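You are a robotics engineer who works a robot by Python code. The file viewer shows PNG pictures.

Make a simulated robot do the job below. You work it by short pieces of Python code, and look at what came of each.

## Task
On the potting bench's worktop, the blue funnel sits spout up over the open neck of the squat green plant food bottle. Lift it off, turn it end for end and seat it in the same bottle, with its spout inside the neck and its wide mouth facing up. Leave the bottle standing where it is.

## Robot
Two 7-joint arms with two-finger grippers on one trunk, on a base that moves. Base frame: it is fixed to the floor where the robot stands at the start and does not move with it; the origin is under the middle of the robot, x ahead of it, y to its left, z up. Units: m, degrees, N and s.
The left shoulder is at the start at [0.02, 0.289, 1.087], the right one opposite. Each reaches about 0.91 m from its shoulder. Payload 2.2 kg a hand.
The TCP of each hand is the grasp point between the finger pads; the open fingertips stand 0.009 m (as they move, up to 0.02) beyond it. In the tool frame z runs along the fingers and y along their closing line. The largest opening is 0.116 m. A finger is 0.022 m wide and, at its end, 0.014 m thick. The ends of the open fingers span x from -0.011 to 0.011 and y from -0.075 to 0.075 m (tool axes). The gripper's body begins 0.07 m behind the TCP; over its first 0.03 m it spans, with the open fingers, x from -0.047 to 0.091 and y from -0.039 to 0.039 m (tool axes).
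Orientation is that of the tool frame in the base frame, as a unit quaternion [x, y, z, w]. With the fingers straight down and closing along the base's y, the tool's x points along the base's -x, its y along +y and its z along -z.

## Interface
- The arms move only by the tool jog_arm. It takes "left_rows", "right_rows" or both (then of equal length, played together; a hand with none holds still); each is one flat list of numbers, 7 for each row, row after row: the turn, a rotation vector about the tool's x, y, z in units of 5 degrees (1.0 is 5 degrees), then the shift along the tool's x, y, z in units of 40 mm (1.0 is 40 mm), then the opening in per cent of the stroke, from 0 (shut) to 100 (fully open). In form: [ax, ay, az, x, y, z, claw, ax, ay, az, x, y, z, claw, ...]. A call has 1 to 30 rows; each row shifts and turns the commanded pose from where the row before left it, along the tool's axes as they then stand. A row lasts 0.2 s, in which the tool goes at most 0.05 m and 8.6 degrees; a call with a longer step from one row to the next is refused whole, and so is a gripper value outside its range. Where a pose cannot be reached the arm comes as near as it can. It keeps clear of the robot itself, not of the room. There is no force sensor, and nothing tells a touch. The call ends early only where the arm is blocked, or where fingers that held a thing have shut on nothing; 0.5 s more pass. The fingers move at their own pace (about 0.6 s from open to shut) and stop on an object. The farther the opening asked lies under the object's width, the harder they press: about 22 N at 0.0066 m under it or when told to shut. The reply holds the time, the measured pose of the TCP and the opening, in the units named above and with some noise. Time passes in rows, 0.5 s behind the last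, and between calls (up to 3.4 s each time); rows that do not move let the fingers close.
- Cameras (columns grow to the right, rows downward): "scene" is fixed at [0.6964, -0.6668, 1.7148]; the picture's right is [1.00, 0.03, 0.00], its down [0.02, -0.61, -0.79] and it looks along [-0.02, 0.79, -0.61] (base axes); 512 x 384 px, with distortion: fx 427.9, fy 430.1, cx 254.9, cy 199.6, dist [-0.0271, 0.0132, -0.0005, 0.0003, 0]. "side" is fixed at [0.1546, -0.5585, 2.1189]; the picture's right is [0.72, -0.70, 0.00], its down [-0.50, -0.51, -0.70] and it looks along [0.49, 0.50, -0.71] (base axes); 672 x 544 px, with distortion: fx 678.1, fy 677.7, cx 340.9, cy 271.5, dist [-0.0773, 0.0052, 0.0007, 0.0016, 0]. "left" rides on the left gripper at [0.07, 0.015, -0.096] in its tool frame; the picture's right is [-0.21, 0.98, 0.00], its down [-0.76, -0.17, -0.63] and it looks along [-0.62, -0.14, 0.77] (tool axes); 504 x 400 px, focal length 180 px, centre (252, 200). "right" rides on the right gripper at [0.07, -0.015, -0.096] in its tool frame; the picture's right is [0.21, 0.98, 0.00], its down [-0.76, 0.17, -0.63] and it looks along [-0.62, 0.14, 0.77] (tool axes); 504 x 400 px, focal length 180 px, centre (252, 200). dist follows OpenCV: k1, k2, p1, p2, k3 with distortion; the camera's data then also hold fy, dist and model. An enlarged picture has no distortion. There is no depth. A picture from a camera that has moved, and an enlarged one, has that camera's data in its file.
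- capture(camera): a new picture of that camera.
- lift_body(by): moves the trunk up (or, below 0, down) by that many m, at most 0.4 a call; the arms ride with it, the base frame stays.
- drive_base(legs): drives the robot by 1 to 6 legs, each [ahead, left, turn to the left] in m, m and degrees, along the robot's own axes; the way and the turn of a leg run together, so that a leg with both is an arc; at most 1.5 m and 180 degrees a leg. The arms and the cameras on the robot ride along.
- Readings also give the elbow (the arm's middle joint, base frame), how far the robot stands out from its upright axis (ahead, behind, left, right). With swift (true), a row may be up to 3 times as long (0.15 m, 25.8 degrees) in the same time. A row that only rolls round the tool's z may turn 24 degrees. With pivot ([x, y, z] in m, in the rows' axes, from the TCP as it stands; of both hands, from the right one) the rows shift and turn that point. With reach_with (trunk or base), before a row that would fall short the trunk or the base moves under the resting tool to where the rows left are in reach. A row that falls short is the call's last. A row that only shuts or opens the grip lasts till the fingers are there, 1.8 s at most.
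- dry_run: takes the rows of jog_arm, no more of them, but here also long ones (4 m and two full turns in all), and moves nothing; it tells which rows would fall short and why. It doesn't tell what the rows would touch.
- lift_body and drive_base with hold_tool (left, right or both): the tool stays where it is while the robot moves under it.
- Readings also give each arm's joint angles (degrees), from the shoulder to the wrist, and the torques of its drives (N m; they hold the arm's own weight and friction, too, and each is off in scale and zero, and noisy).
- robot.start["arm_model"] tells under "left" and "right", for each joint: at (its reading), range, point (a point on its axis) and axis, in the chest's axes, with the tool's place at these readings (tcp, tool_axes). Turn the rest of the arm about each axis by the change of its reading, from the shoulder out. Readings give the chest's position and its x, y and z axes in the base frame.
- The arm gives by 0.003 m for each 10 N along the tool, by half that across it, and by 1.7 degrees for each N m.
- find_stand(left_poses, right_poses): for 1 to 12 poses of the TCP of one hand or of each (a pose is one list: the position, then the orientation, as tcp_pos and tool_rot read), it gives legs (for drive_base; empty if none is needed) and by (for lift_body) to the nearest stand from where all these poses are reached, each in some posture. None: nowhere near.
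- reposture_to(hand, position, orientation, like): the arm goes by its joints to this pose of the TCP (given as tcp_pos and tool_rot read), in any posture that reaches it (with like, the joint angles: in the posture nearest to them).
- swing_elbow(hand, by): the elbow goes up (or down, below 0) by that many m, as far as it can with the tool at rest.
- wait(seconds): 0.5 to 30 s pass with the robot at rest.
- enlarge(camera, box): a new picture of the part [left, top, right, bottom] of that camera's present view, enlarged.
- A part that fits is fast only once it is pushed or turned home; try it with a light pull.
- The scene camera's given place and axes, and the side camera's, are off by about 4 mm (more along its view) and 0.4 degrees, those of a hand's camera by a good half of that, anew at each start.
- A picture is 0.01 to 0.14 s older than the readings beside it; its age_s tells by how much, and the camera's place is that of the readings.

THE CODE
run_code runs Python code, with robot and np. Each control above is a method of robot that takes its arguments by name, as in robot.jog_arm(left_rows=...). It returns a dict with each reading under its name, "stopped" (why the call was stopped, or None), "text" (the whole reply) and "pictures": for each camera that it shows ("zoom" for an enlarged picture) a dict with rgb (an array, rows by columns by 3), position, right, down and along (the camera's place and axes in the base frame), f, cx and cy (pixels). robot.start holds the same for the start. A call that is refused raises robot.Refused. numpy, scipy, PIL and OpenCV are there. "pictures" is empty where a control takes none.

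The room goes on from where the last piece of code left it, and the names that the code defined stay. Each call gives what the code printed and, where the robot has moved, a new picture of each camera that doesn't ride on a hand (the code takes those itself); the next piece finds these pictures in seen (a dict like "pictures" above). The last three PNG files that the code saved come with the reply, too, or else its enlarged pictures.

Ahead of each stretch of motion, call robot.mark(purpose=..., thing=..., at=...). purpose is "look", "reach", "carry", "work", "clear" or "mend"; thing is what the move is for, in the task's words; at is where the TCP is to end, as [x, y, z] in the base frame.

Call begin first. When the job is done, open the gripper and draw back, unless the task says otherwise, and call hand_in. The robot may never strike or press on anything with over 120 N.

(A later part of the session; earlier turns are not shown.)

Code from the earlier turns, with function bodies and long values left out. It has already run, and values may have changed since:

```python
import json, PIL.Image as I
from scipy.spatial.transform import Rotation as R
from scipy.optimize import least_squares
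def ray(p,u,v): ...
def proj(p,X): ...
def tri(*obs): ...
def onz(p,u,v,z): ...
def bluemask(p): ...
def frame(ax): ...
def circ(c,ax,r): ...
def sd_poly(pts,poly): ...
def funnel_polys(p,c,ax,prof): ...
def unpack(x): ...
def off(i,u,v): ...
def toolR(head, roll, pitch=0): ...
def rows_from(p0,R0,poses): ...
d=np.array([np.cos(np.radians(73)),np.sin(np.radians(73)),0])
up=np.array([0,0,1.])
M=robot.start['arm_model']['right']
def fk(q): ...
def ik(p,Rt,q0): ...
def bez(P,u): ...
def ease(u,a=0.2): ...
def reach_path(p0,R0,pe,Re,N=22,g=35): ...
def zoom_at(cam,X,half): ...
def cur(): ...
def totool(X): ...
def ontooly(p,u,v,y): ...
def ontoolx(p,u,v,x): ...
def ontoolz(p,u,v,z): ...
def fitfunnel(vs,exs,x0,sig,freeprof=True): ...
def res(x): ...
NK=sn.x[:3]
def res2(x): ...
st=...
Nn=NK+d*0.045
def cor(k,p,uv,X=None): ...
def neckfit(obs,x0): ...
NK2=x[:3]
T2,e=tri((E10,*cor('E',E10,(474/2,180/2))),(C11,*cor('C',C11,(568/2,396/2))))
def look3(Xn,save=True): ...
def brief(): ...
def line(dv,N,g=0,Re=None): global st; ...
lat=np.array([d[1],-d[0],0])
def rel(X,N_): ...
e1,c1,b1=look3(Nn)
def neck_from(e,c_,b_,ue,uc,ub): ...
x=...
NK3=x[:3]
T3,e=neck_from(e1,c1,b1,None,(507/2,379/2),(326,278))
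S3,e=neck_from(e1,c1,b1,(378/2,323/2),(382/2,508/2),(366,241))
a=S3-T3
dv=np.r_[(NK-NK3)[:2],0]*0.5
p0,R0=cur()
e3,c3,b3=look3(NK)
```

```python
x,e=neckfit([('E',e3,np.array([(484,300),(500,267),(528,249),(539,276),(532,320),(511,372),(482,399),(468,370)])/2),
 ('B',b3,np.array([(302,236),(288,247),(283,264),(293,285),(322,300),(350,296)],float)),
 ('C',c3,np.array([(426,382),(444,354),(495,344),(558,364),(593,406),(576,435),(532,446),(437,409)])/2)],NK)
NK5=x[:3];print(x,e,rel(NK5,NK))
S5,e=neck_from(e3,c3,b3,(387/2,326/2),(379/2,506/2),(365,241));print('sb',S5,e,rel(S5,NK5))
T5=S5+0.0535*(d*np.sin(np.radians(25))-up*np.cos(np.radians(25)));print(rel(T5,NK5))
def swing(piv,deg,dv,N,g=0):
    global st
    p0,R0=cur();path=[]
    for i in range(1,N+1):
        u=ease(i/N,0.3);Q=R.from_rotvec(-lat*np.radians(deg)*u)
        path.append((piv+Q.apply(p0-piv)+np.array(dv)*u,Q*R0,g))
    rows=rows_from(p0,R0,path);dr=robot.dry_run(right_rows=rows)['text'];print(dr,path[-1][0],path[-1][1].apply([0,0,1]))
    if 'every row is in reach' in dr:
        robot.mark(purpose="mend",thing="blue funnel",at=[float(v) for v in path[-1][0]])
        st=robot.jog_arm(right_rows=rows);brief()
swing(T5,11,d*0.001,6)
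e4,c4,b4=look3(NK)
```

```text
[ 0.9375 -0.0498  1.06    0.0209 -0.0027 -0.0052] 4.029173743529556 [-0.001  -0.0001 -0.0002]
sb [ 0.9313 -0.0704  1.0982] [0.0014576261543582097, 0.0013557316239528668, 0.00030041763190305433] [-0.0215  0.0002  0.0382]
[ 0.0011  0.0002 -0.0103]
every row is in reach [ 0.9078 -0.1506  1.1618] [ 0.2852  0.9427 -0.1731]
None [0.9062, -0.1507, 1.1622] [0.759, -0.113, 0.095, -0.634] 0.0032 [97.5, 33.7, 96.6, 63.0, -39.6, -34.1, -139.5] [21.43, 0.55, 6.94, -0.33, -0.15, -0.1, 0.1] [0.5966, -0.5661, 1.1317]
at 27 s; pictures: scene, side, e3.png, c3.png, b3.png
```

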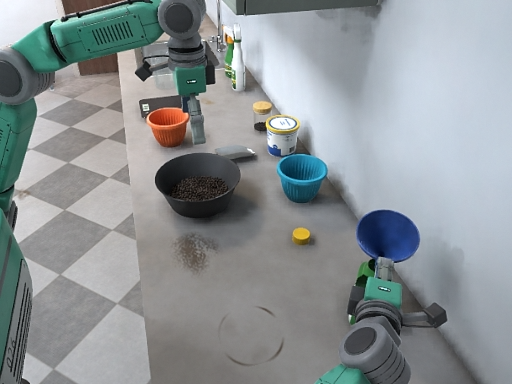

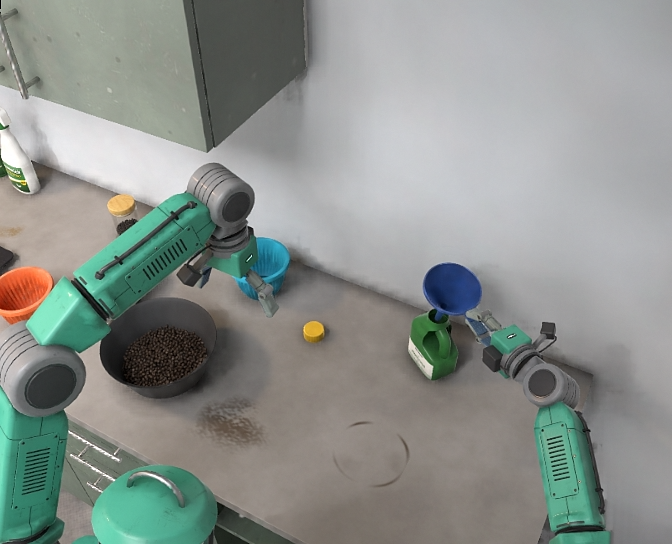

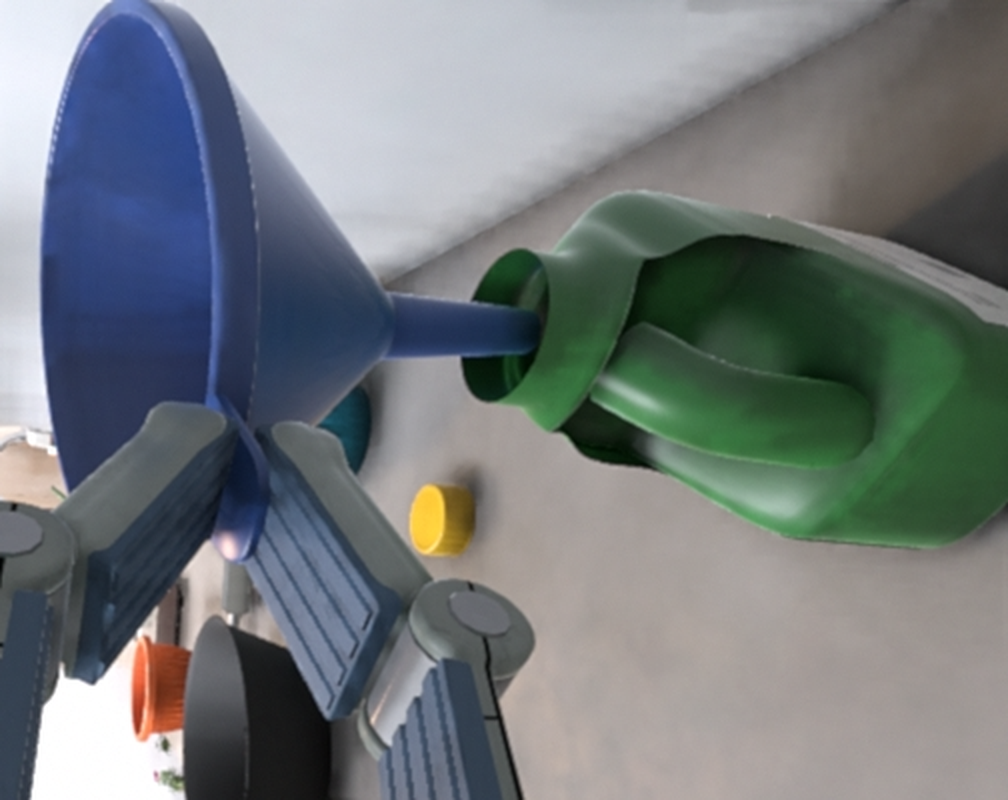

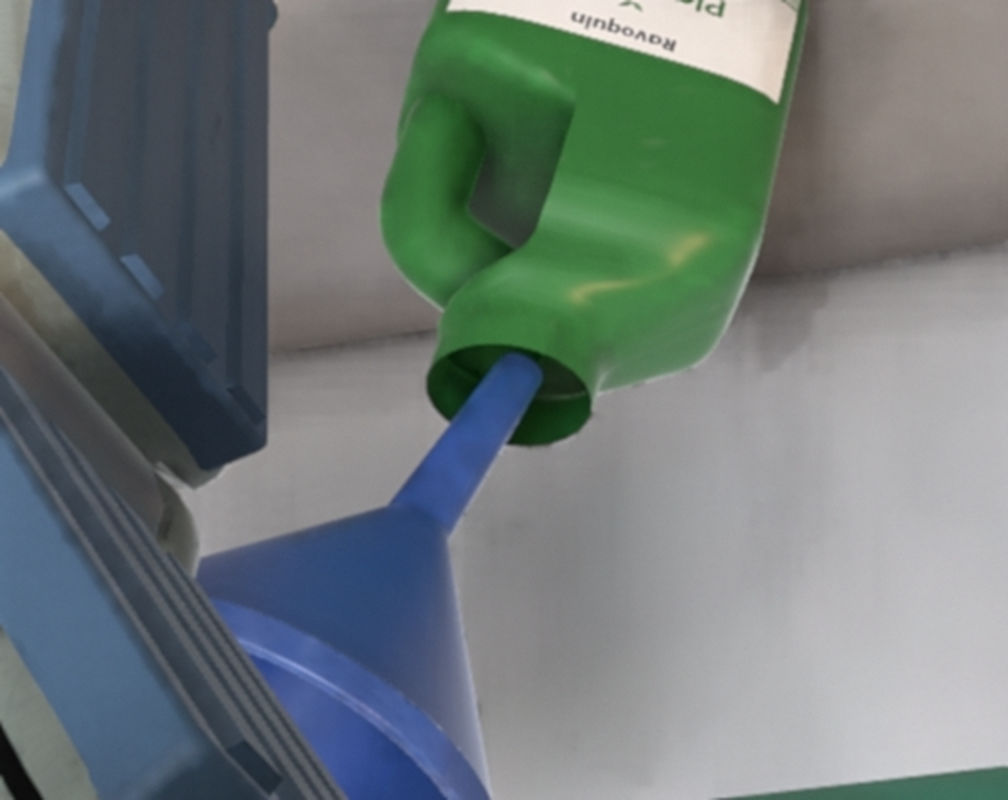

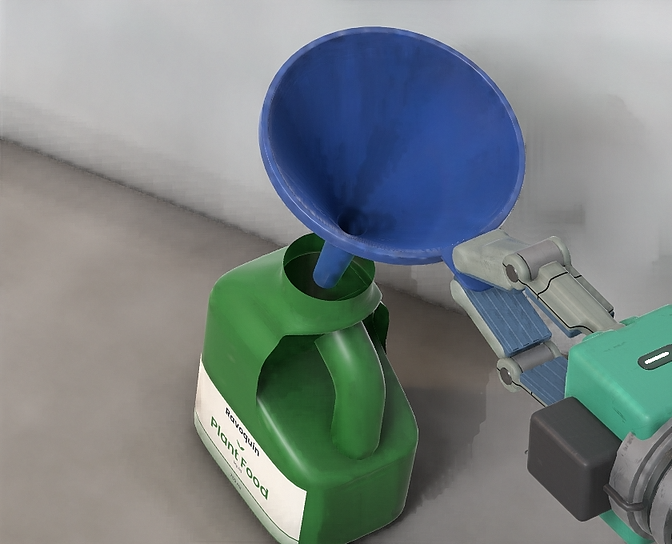

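```python
ez=zoom_at('right',NK-up*0.008,33);bz=zoom_at('side',NK-up*0.005,45);cz=zoom_at('left',NK,33)
def boost(im,g=0.55): return (255*(im/255.)**g).astype(np.uint8)
I.fromarray(boost(ez['rgb'][60:340,110:390])).resize((980,980),I.LANCZOS).save('n1.png')
I.fromarray(boost(bz['rgb'][180:360,246:426])).resize((980,980),I.LANCZOS).save('n2.png')
I.fromarray(boost(cz['rgb'][140:260,192:312])).resize((960,960),I.LANCZOS).save('n3.png')
def frames(q):
    Rm=np.eye(3);tt=np.zeros(3);out=[]
    for i in range(7):
        a=np.array(M['axis'][i]);p=np.array(M['point'][i]);P=Rm@p+tt;A_=Rm@a
        Ri=R.from_rotvec(a/np.linalg.norm(a)*np.radians(q[i]-M['at'][i])).as_matrix()
        tt=Rm@(p-Ri@p)+tt;Rm=Rm@Ri;out.append((P,A_,Rm.copy()))
    return out
def reg(q):
    fr=frames(q);tcp=fk(q)[0];cols=[]
    pts_=[(2,fr[3][0]),(4,fr[5][0]),(6,tcp),(6,fr[5][0]+fk(q)[1].apply([0.1,0,0]))]
    for k,X in pts_: cols.append([fr[j][1]@np.cross(X-fr[j][0],up) if j<=k else 0 for j in range(7)])
    return np.array(cols).T
data=[([170.1,16.1,31.2,78.7,-19.2,-100.2,26.1],[11.5,-1.0,3.45,-7.57,0,-0.11,0.1]),([89.7,38.9,81.9,71.2,20.2,-24.6,-19.5],[24.06,1.39,10.3,-0.42,0.47,-0.47,0.14]),([88.5,31.3,82.2,62.3,20.6,-25.9,-19.5],[24.79,1.12,9.63,-0.85,0.47,-0.54,0.06]),([96.5,28.1,105.6,56.8,-37.3,-32.3,-143.7],[25.18,0.13,9.4,0.57,0.48,0.81,0.06])]
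sg=np.array([0.7,0.6,0.4,0.3,0.06,0.06,0.05])
Aq=np.vstack([np.hstack([reg(q),np.eye(7)])/sg[:,None] for q,_ in data]+[np.hstack([np.zeros((7,4)),np.eye(7)/sg])]);bq=np.r_[np.concatenate([np.array(t_)/sg for _,t_ in data]),np.zeros(7)]
w=np.linalg.lstsq(Aq,bq,rcond=None)[0];print(w,np.abs(Aq@w-bq).max())
def force(q,tau,X):
    Rc=np.array(st['chest axes']).T;Xc=Rc.T@(X-np.array(st['chest position']));fr=frames(q)
    J=np.array([np.cross(a,Xc-P) for P,a,_ in fr]);r=np.array(tau)-reg(q)@w[:4]-w[4:]
    f=Rc@np.linalg.lstsq(-J/sg[:,None],r/sg,rcond=None)[0];return np.array([f@d,f@lat,f[2]]).round(1)
print(force([83.2,29.7,110.7,61.4,-34.5,-28.4,-156.2],[21.98,0.4,7.41,1.77,0.06,-0.07,0.03],T2))
print(force([85.1,29.5,109.7,60.7,-34.7,-28.9,-154.5],[23.9,1.59,7.97,1.33,0.12,0.29,0.08],T2))
print(force([85.5,31.0,109.1,62.6,-34.8,-28.4,-153.6],[23.41,1.39,8.95,1.0,0.34,0.14,0.04],T3))
print(force([84.5,37.6,109.5,69.6,-33.9,-28.2,-152.8],[21.34,1.98,8.59,0.67,0.12,0.12,0.03],T5))
print(force(st['right_joint angles'],st['right_joint torques'],T5))
```

```text
[29.0016 17.1619  6.4737  0.2561 -0.119   0.6351  0.2053 -0.178  -0.0557
 -0.0418  0.0669] 1.3377258028696173
[-0.9  0.3  3.5]
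[ 0.7 -0.2  2.1]
[2.  0.4 1.3]
[1.7 0.  2.5]
[ 1.1 -0.1  4.2]
at 27 s; pictures: n1.png, n2.png, n3.png
```

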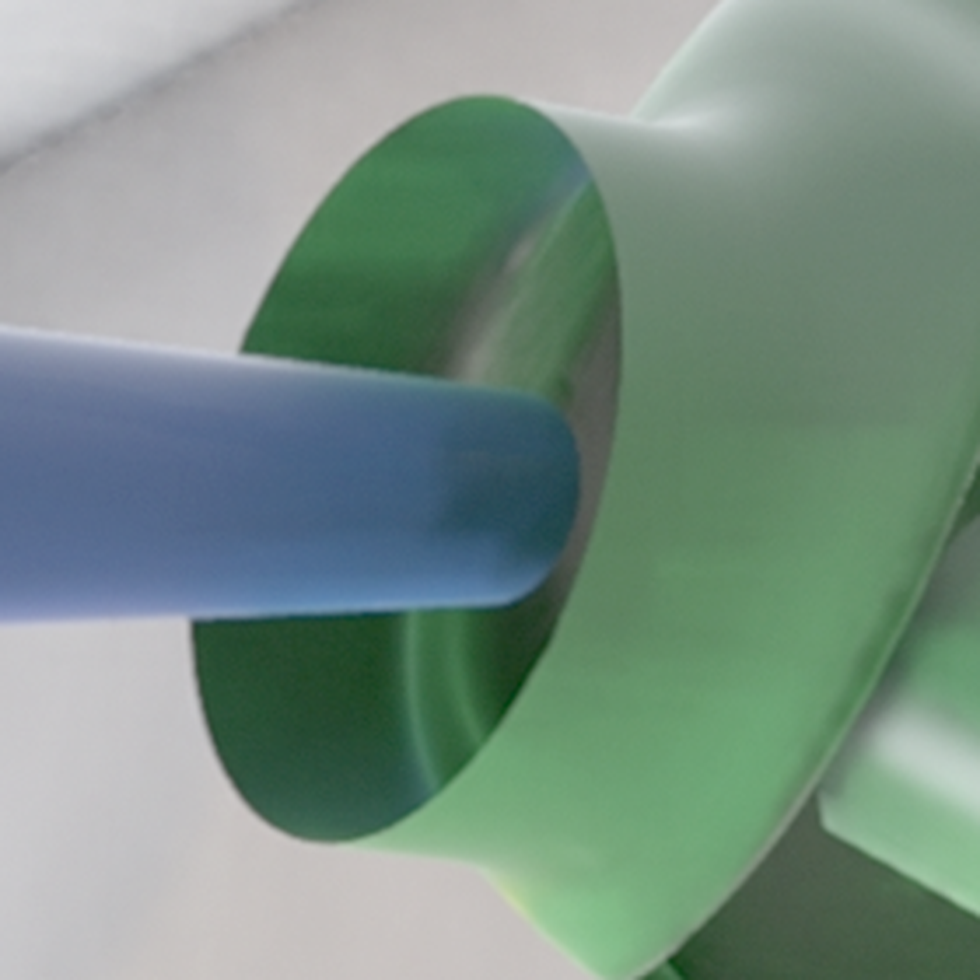

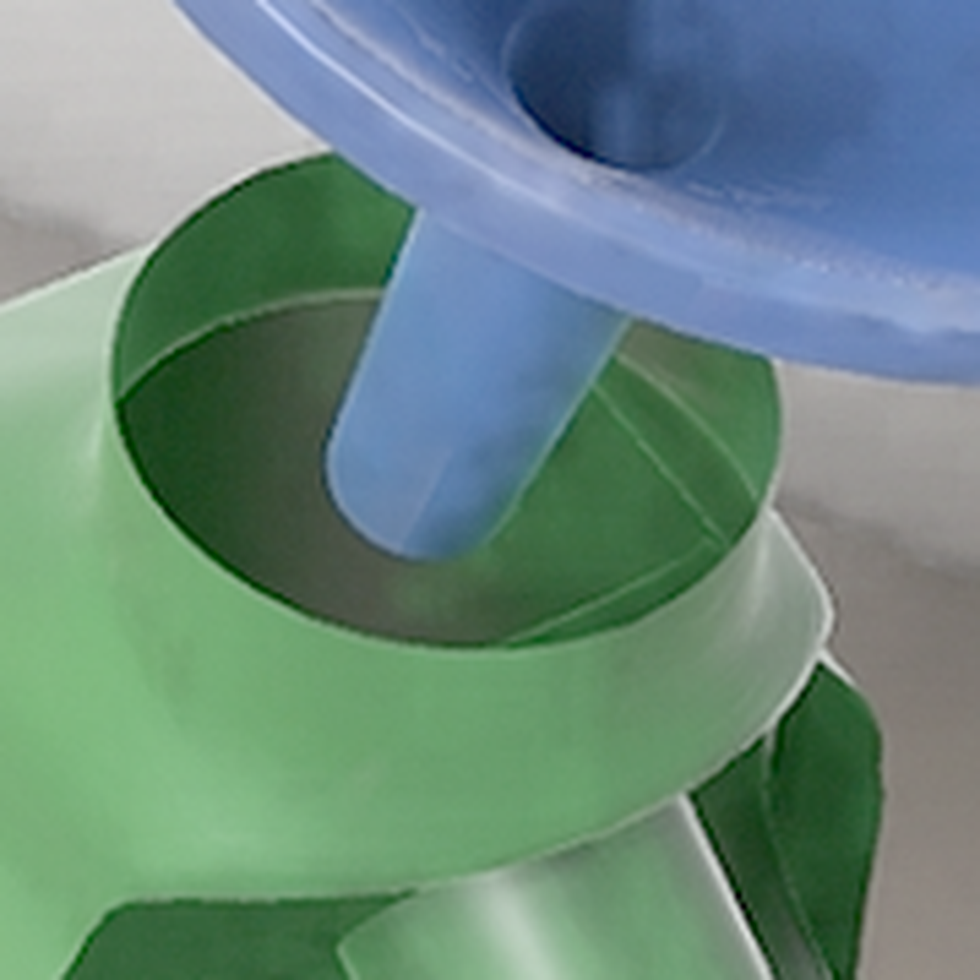

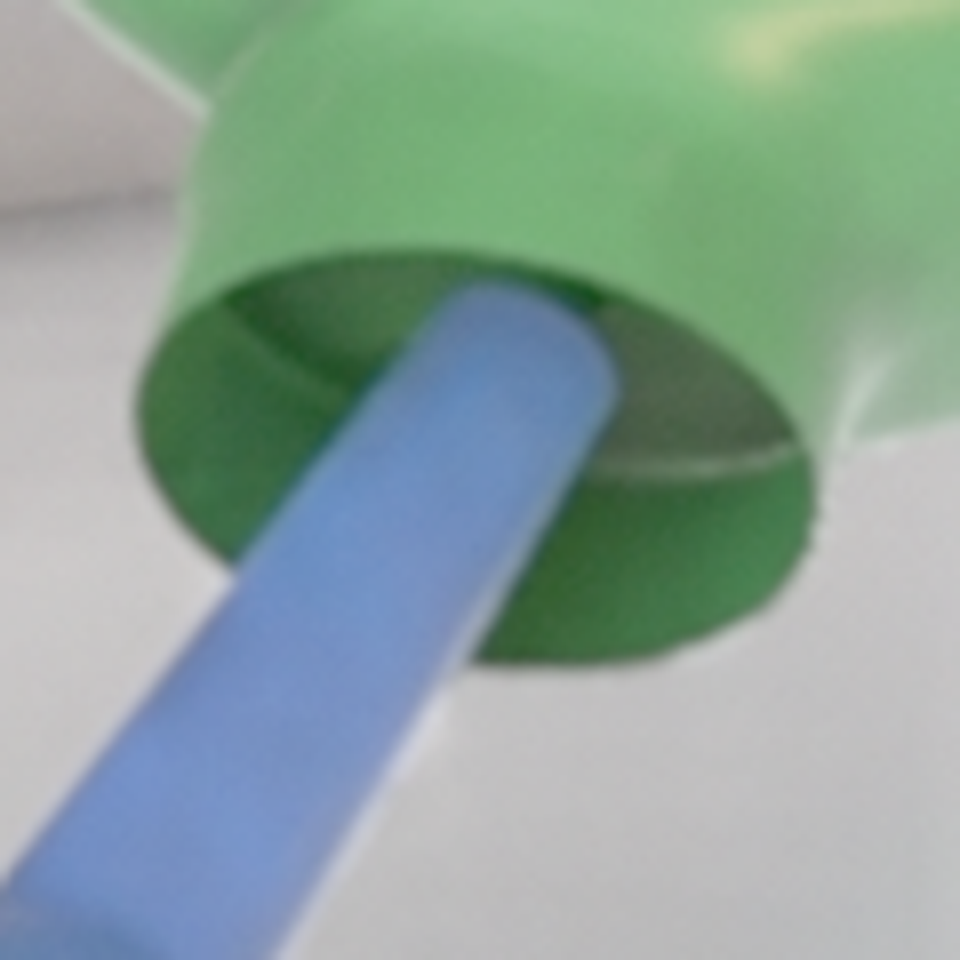

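```python
def close3():
    ez=zoom_at('right',NK+up*0.008,40);bz=zoom_at('side',NK-up*0.005,45);cz=zoom_at('left',NK,33)
    I.fromarray(boost(ez['rgb'],0.7)).resize((1008,800),I.LANCZOS).save('n1.png')
    a=np.array(I.fromarray(boost(bz['rgb'][170:370,236:436],0.7)).resize((800,800),I.LANCZOS))
    b_=np.array(I.fromarray(boost(cz['rgb'][120:320,152:352],0.7)).resize((800,800),I.LANCZOS))
    I.fromarray(a).save('n2.png');I.fromarray(b_).save('n3.png')
    return ez,bz,cz
z6=close3()
p0,R0=cur()
robot.mark(purpose="mend",thing="blue funnel",at=[float(v) for v in p0+up*0.005])
line(up*0.005,4)
z7=close3();print(force(st['right_joint angles'],st['right_joint torques'],T5))
```

```text
None [0.9076, -0.1521, 1.1645] [0.76, -0.113, 0.094, -0.633] 0.0029 [98.0, 33.6, 96.3, 62.7, -39.6, -34.6, -139.1] [22.62, 0.93, 8.47, -0.25, 0.22, 0.21, 0.05] [0.5964, -0.5662, 1.1329]
[1.7 0.3 1.8]
at 28 s; pictures: scene, side, n1.png, n2.png, n3.png
```

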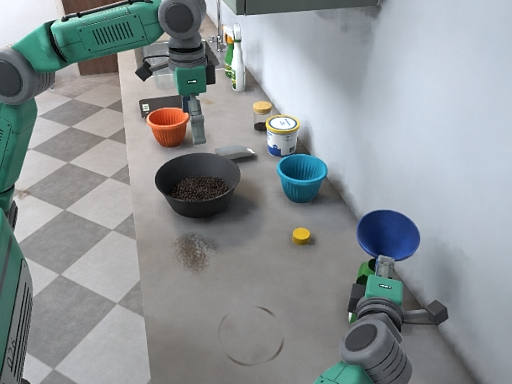

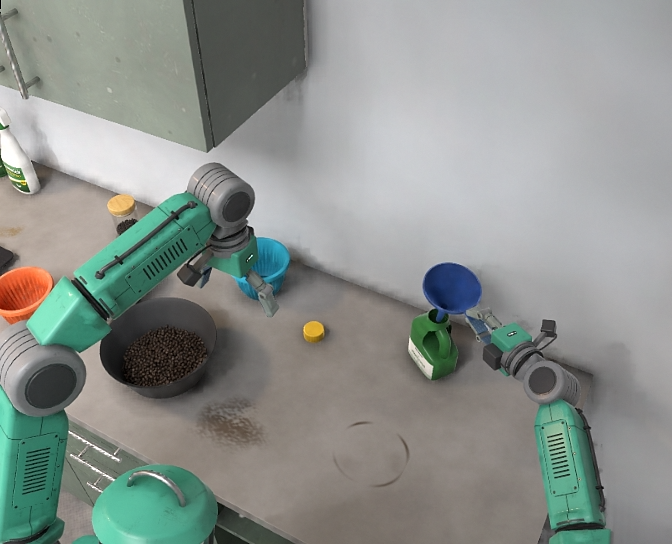

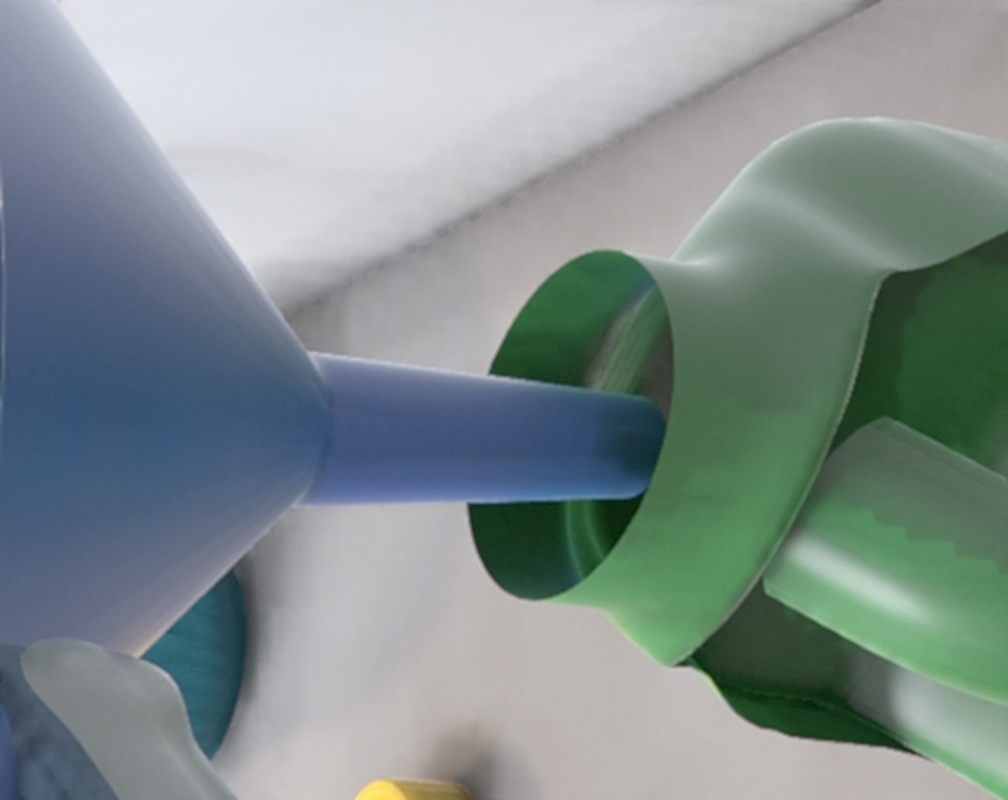

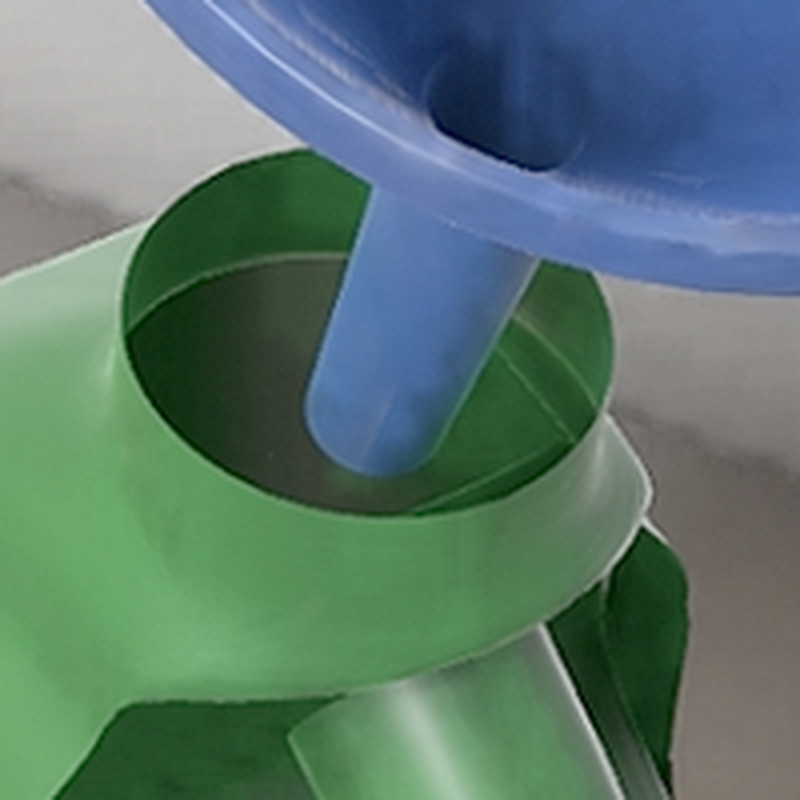

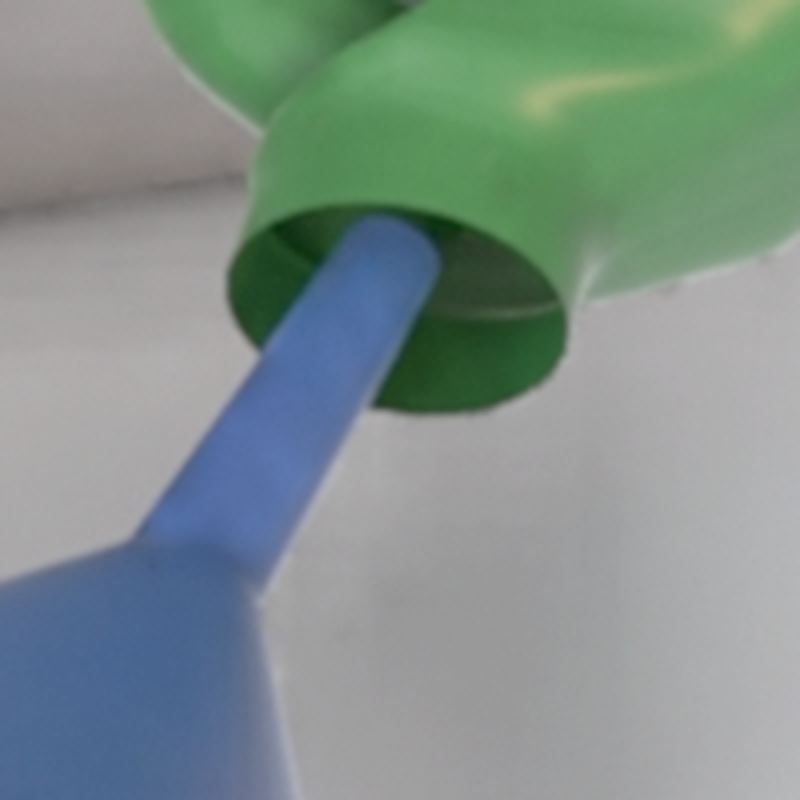

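```python
def tipmeas(z,ub,uc,ue_base,uc_base):
    ez,bz,cz=z
    ub=(236+ub[0]/4,170+ub[1]/4);uc=(152+uc[0]/4,120+uc[1]/4);ucb=(152+uc_base[0]/4,120+uc_base[1]/4)
    Sb,e=tri((ez,*cor('E',ez,np.array(ue_base)/2)),(cz,*cor('C',cz,ucb)))
    def f(X): return np.r_[(proj(bz,X)[0]-cor('B',bz,ub))/3,(proj(cz,X)[0]-cor('C',cz,uc))/2,(np.linalg.norm(X-Sb)-0.0535)*3000]
    X=least_squares(f,Sb-up*0.05,x_scale=0.01).x;a=Sb-X
    print('tip',rel(X,NK5)*1000,'base',rel(Sb,NK5)*1000,'tilt',np.degrees(np.arctan2(-a@d,a[2])),np.degrees(np.arctan2(a@lat,a[2])));return X
T7=tipmeas(z7,(376,420),(394,250),(308,430),(199,566))
swing(T7,8,-d*0.005,7)
z8=close3();print(force(st['right_joint angles'],st['right_joint torques'],T5))
```

```text
tip [ -2.2194   1.7682 -10.8145] base [-13.0233  -0.6296  41.4238] tilt 11.685132571116986 -2.628095282118872
every row is in reach [ 0.9111 -0.1406  1.1779] [ 0.2758  0.9078 -0.316 ]
None [0.9111, -0.139, 1.1771] [0.803, -0.121, 0.086, -0.578] 0.0025 [104.2, 28.6, 90.8, 55.0, -41.9, -42.2, -133.5] [24.02, 0.64, 8.3, -1.22, 0.22, 0.55, 0.06] [0.5935, -0.5366, 1.1682]
[ 1.3 -0.2  0.9]
at 29 s; pictures: scene, side, n1.png, n2.png, n3.png
```

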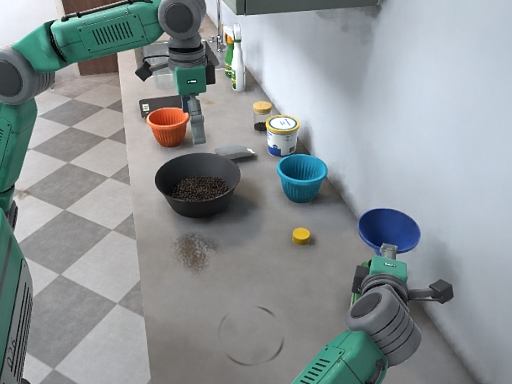

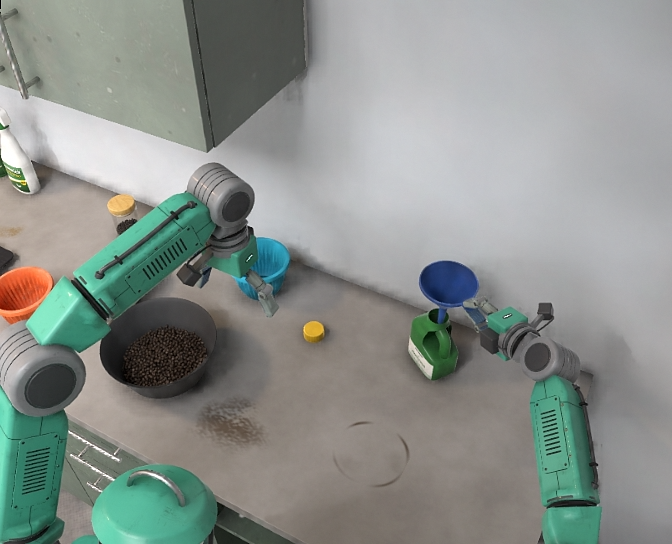

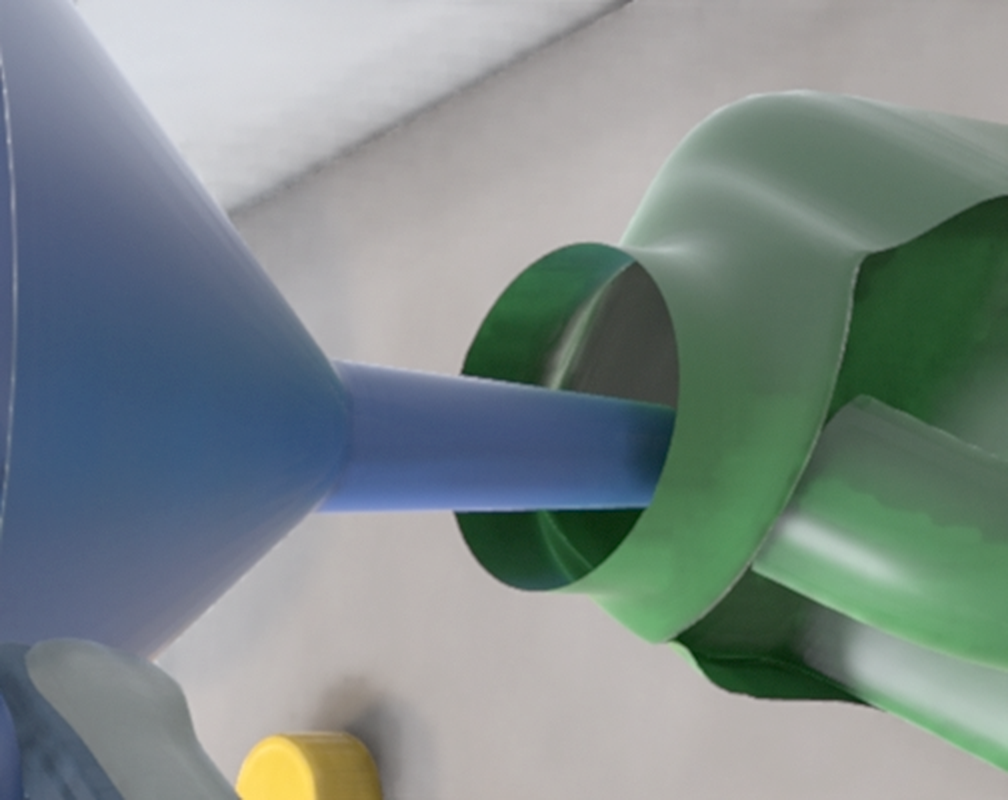

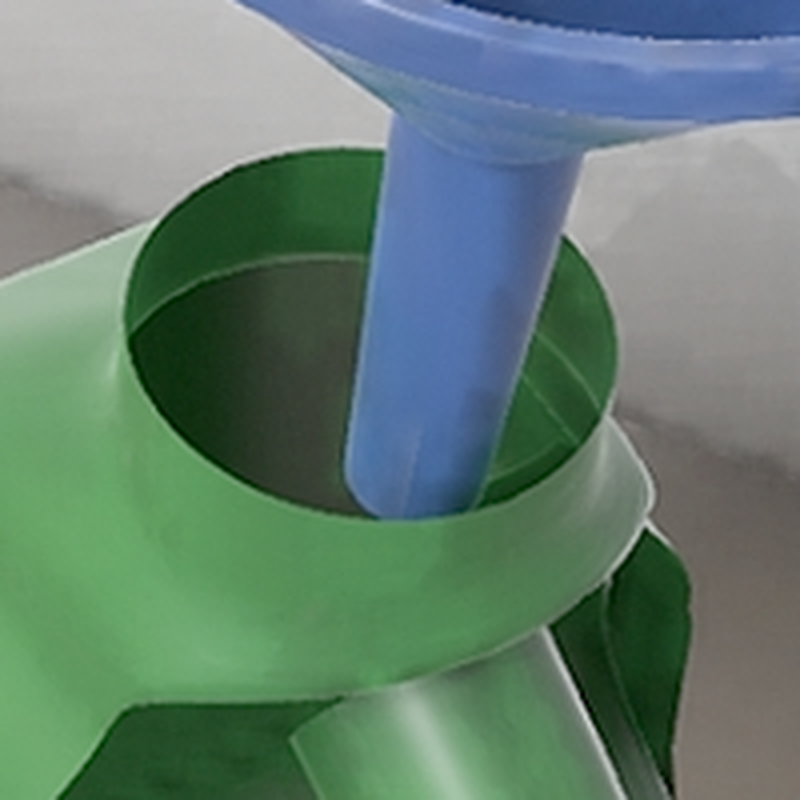

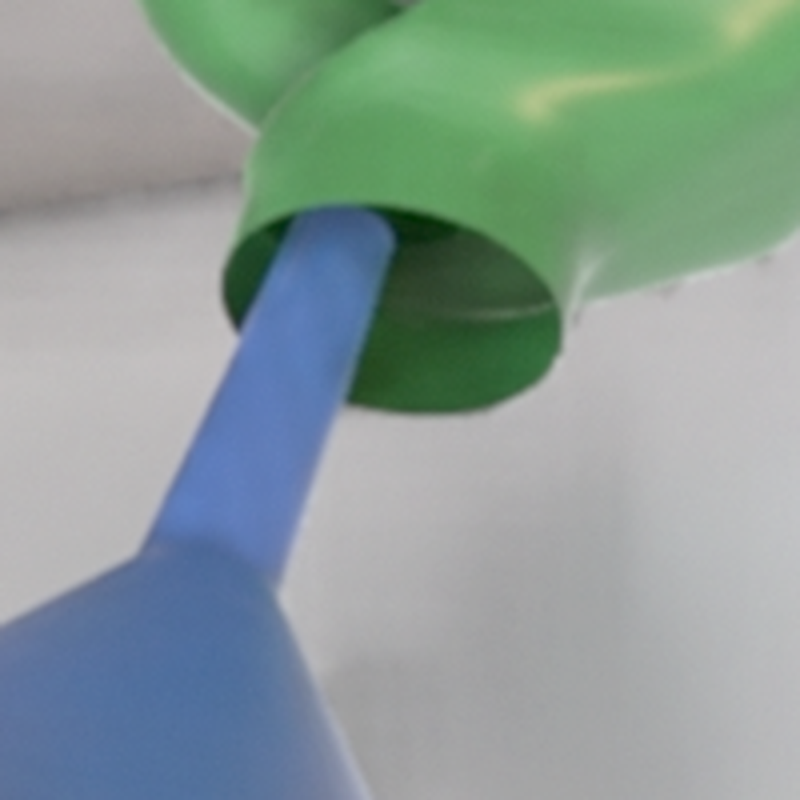

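```python
T8=tipmeas(z8,(416,472),(346,233),(327,437),(213,568))
for k in range(3):
    r=robot.capture(camera='right');print(r.get('right_joint torques'),r.get('right_width'),r.get('right_tcp_pos'))
H=r['pictures']['right'];I.fromarray(H['rgb']).resize((1008,800),I.LANCZOS).save('h.png')
cp=zoom_at('side',np.array([0.796,0.19,0.93]),45);I.fromarray(cp['rgb']).save('cap.png')
cq=zoom_at('left',np.array([0.796,0.19,0.92]),33);I.fromarray(cq['rgb']).save('cap2.png')
```

```text
tip [ -8.1603   1.9762 -11.7689] base [-11.0118  -1.0611  41.4738] tilt 3.065635791997533 -3.264992669558346
None None None
None None None
None None None
at 29 s; pictures: h.png, cap.png, cap2.png
```

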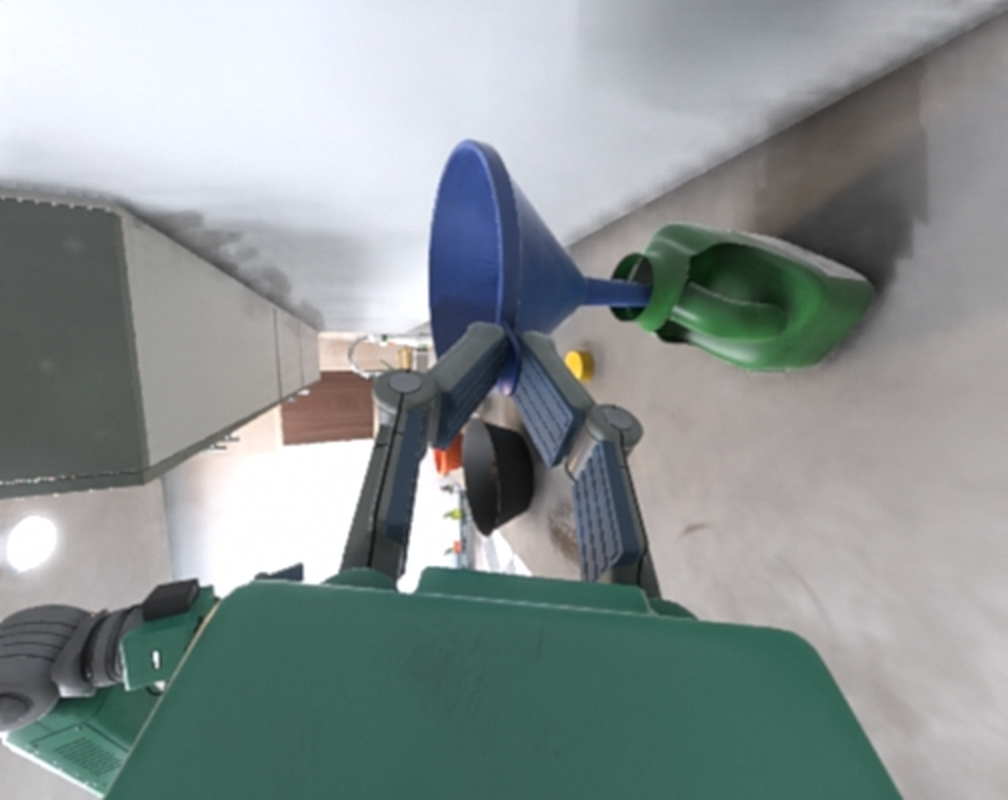

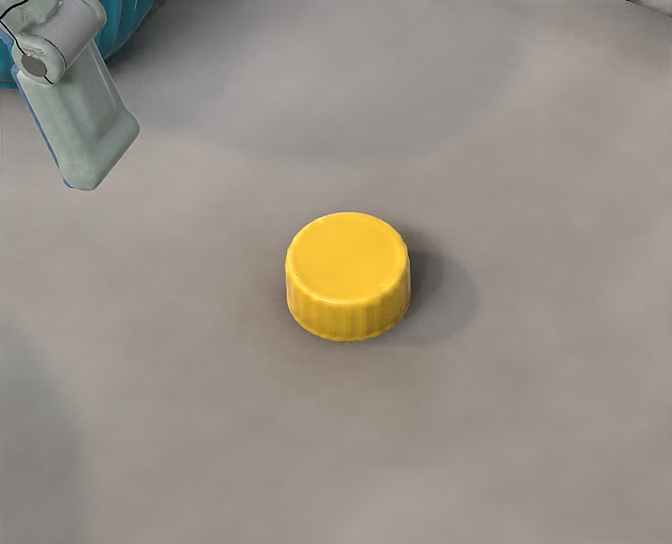

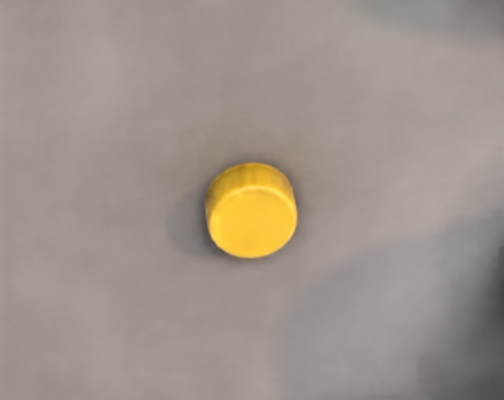

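```python
p0,R0=cur()
dv=d*0.013+up*0.006+lat*0.006
robot.mark(purpose="mend",thing="blue funnel",at=[float(v) for v in p0+dv])
line(dv,5)
z9=close3();print(force(st['right_joint angles'],st['right_joint torques'],T5))
```

```text
None [0.9222, -0.1292, 1.1838] [0.803, -0.121, 0.086, -0.577] 0.0017 [104.3, 24.9, 91.4, 48.7, -41.1, -44.5, -135.3] [24.48, 0.39, 7.14, -0.66, 0.25, 0.62, 0.1] [0.5931, -0.5098, 1.1705]
[-0.1 -0.2  1.7]
at 31 s; pictures: scene, side, n1.png, n2.png, n3.png
```

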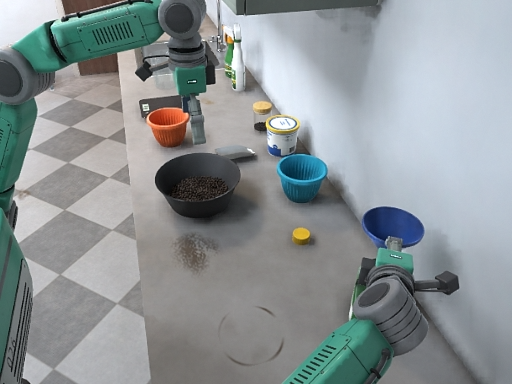

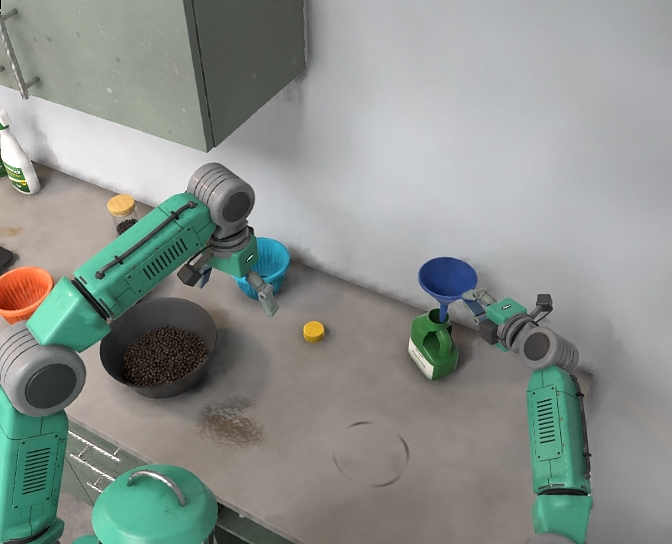

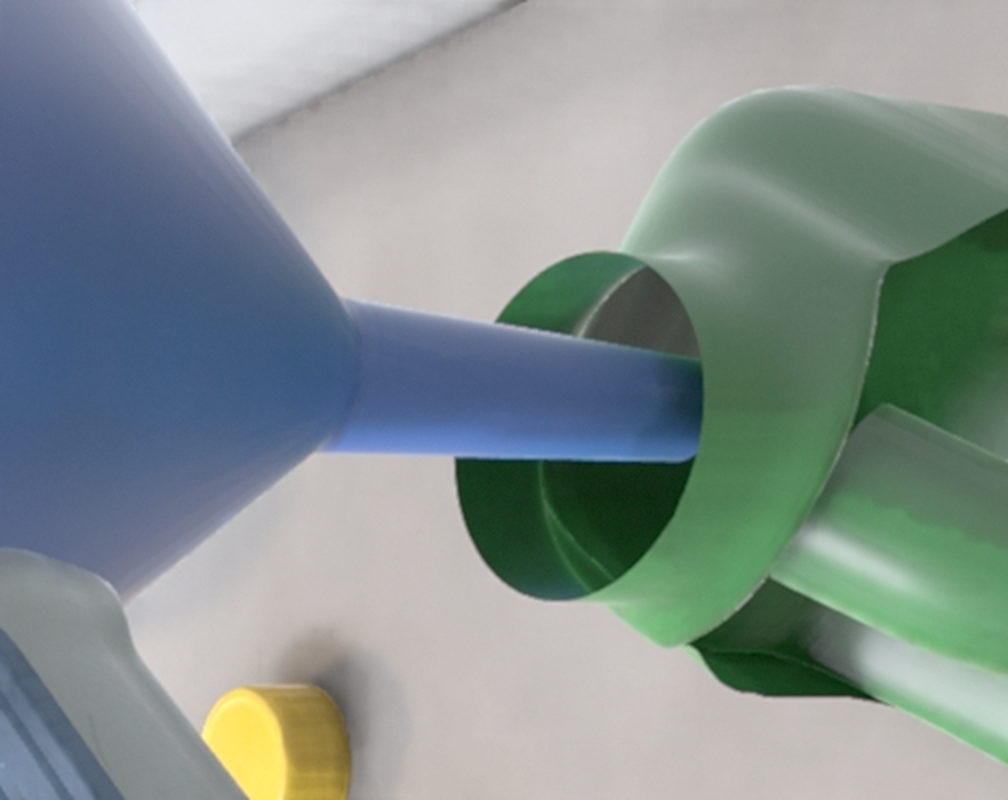

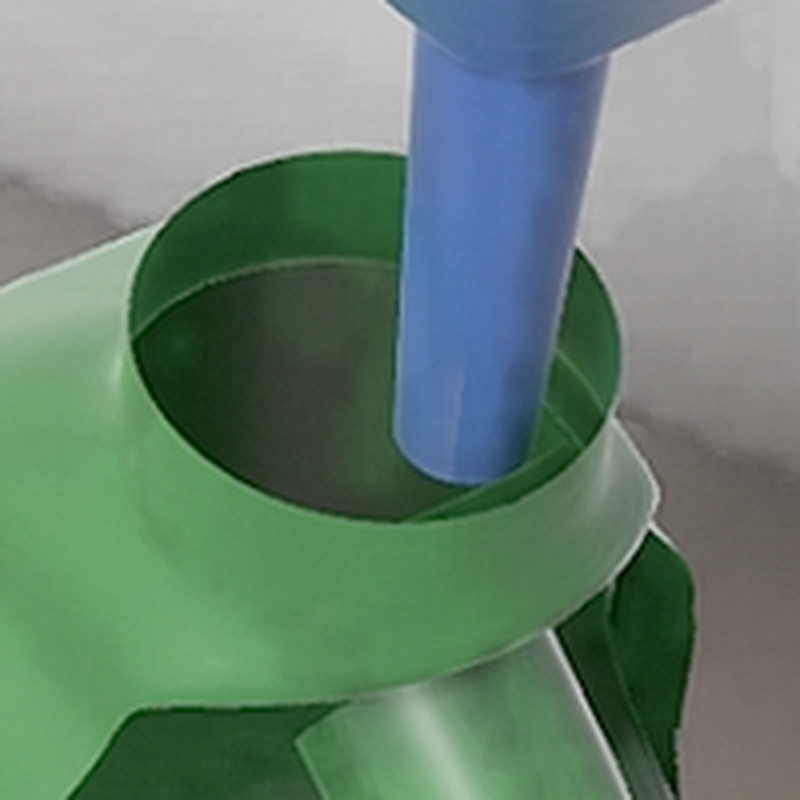

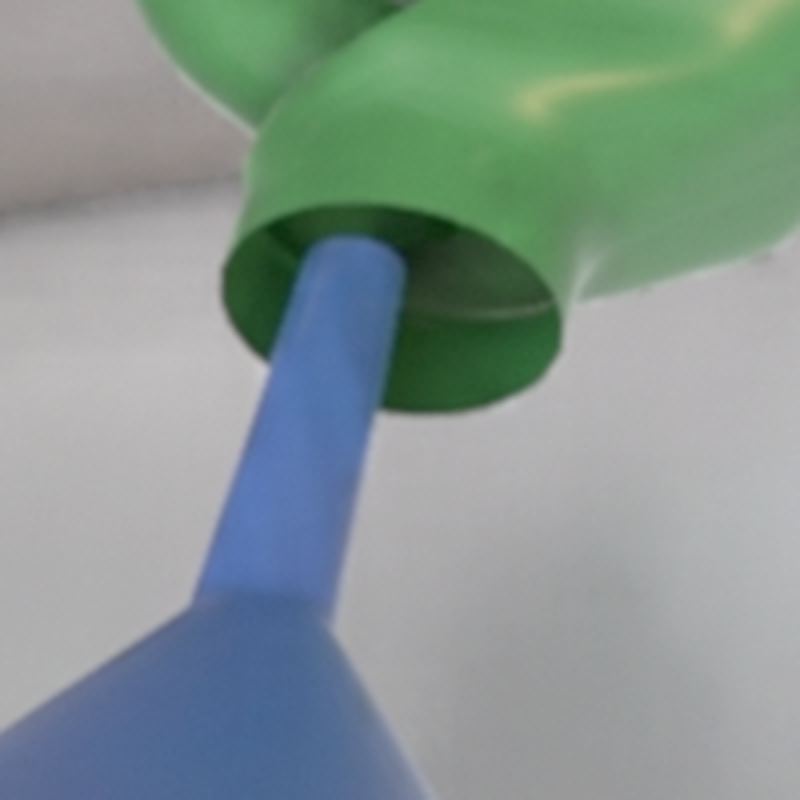

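```python
T9=tipmeas(z9,(463,436),(355,265),(333,376),(265,615))
p0,R0=cur()
dv=-up*0.006
robot.mark(purpose="mend",thing="blue funnel",at=[float(v) for v in p0+dv])
line(dv,4)
z10=close3();print(force(st['right_joint angles'],st['right_joint torques'],T5))
```

```text
tip [ -6.3991   8.0578 -12.0007] base [-4.6693  5.6643 41.3158] tilt -1.8582500766196797 -2.570412248665006
None [0.9212, -0.1301, 1.1808] [0.801, -0.121, 0.086, -0.579] 0.0022 [103.8, 25.3, 91.5, 49.2, -40.9, -44.1, -135.7] [21.76, -0.6, 6.31, -0.51, 0.02, 0.3, 0.01] [0.5952, -0.5168, 1.168]
[-1.5 -0.3  4.3]
at 32 s; pictures: scene, side, n1.png, n2.png, n3.png
```

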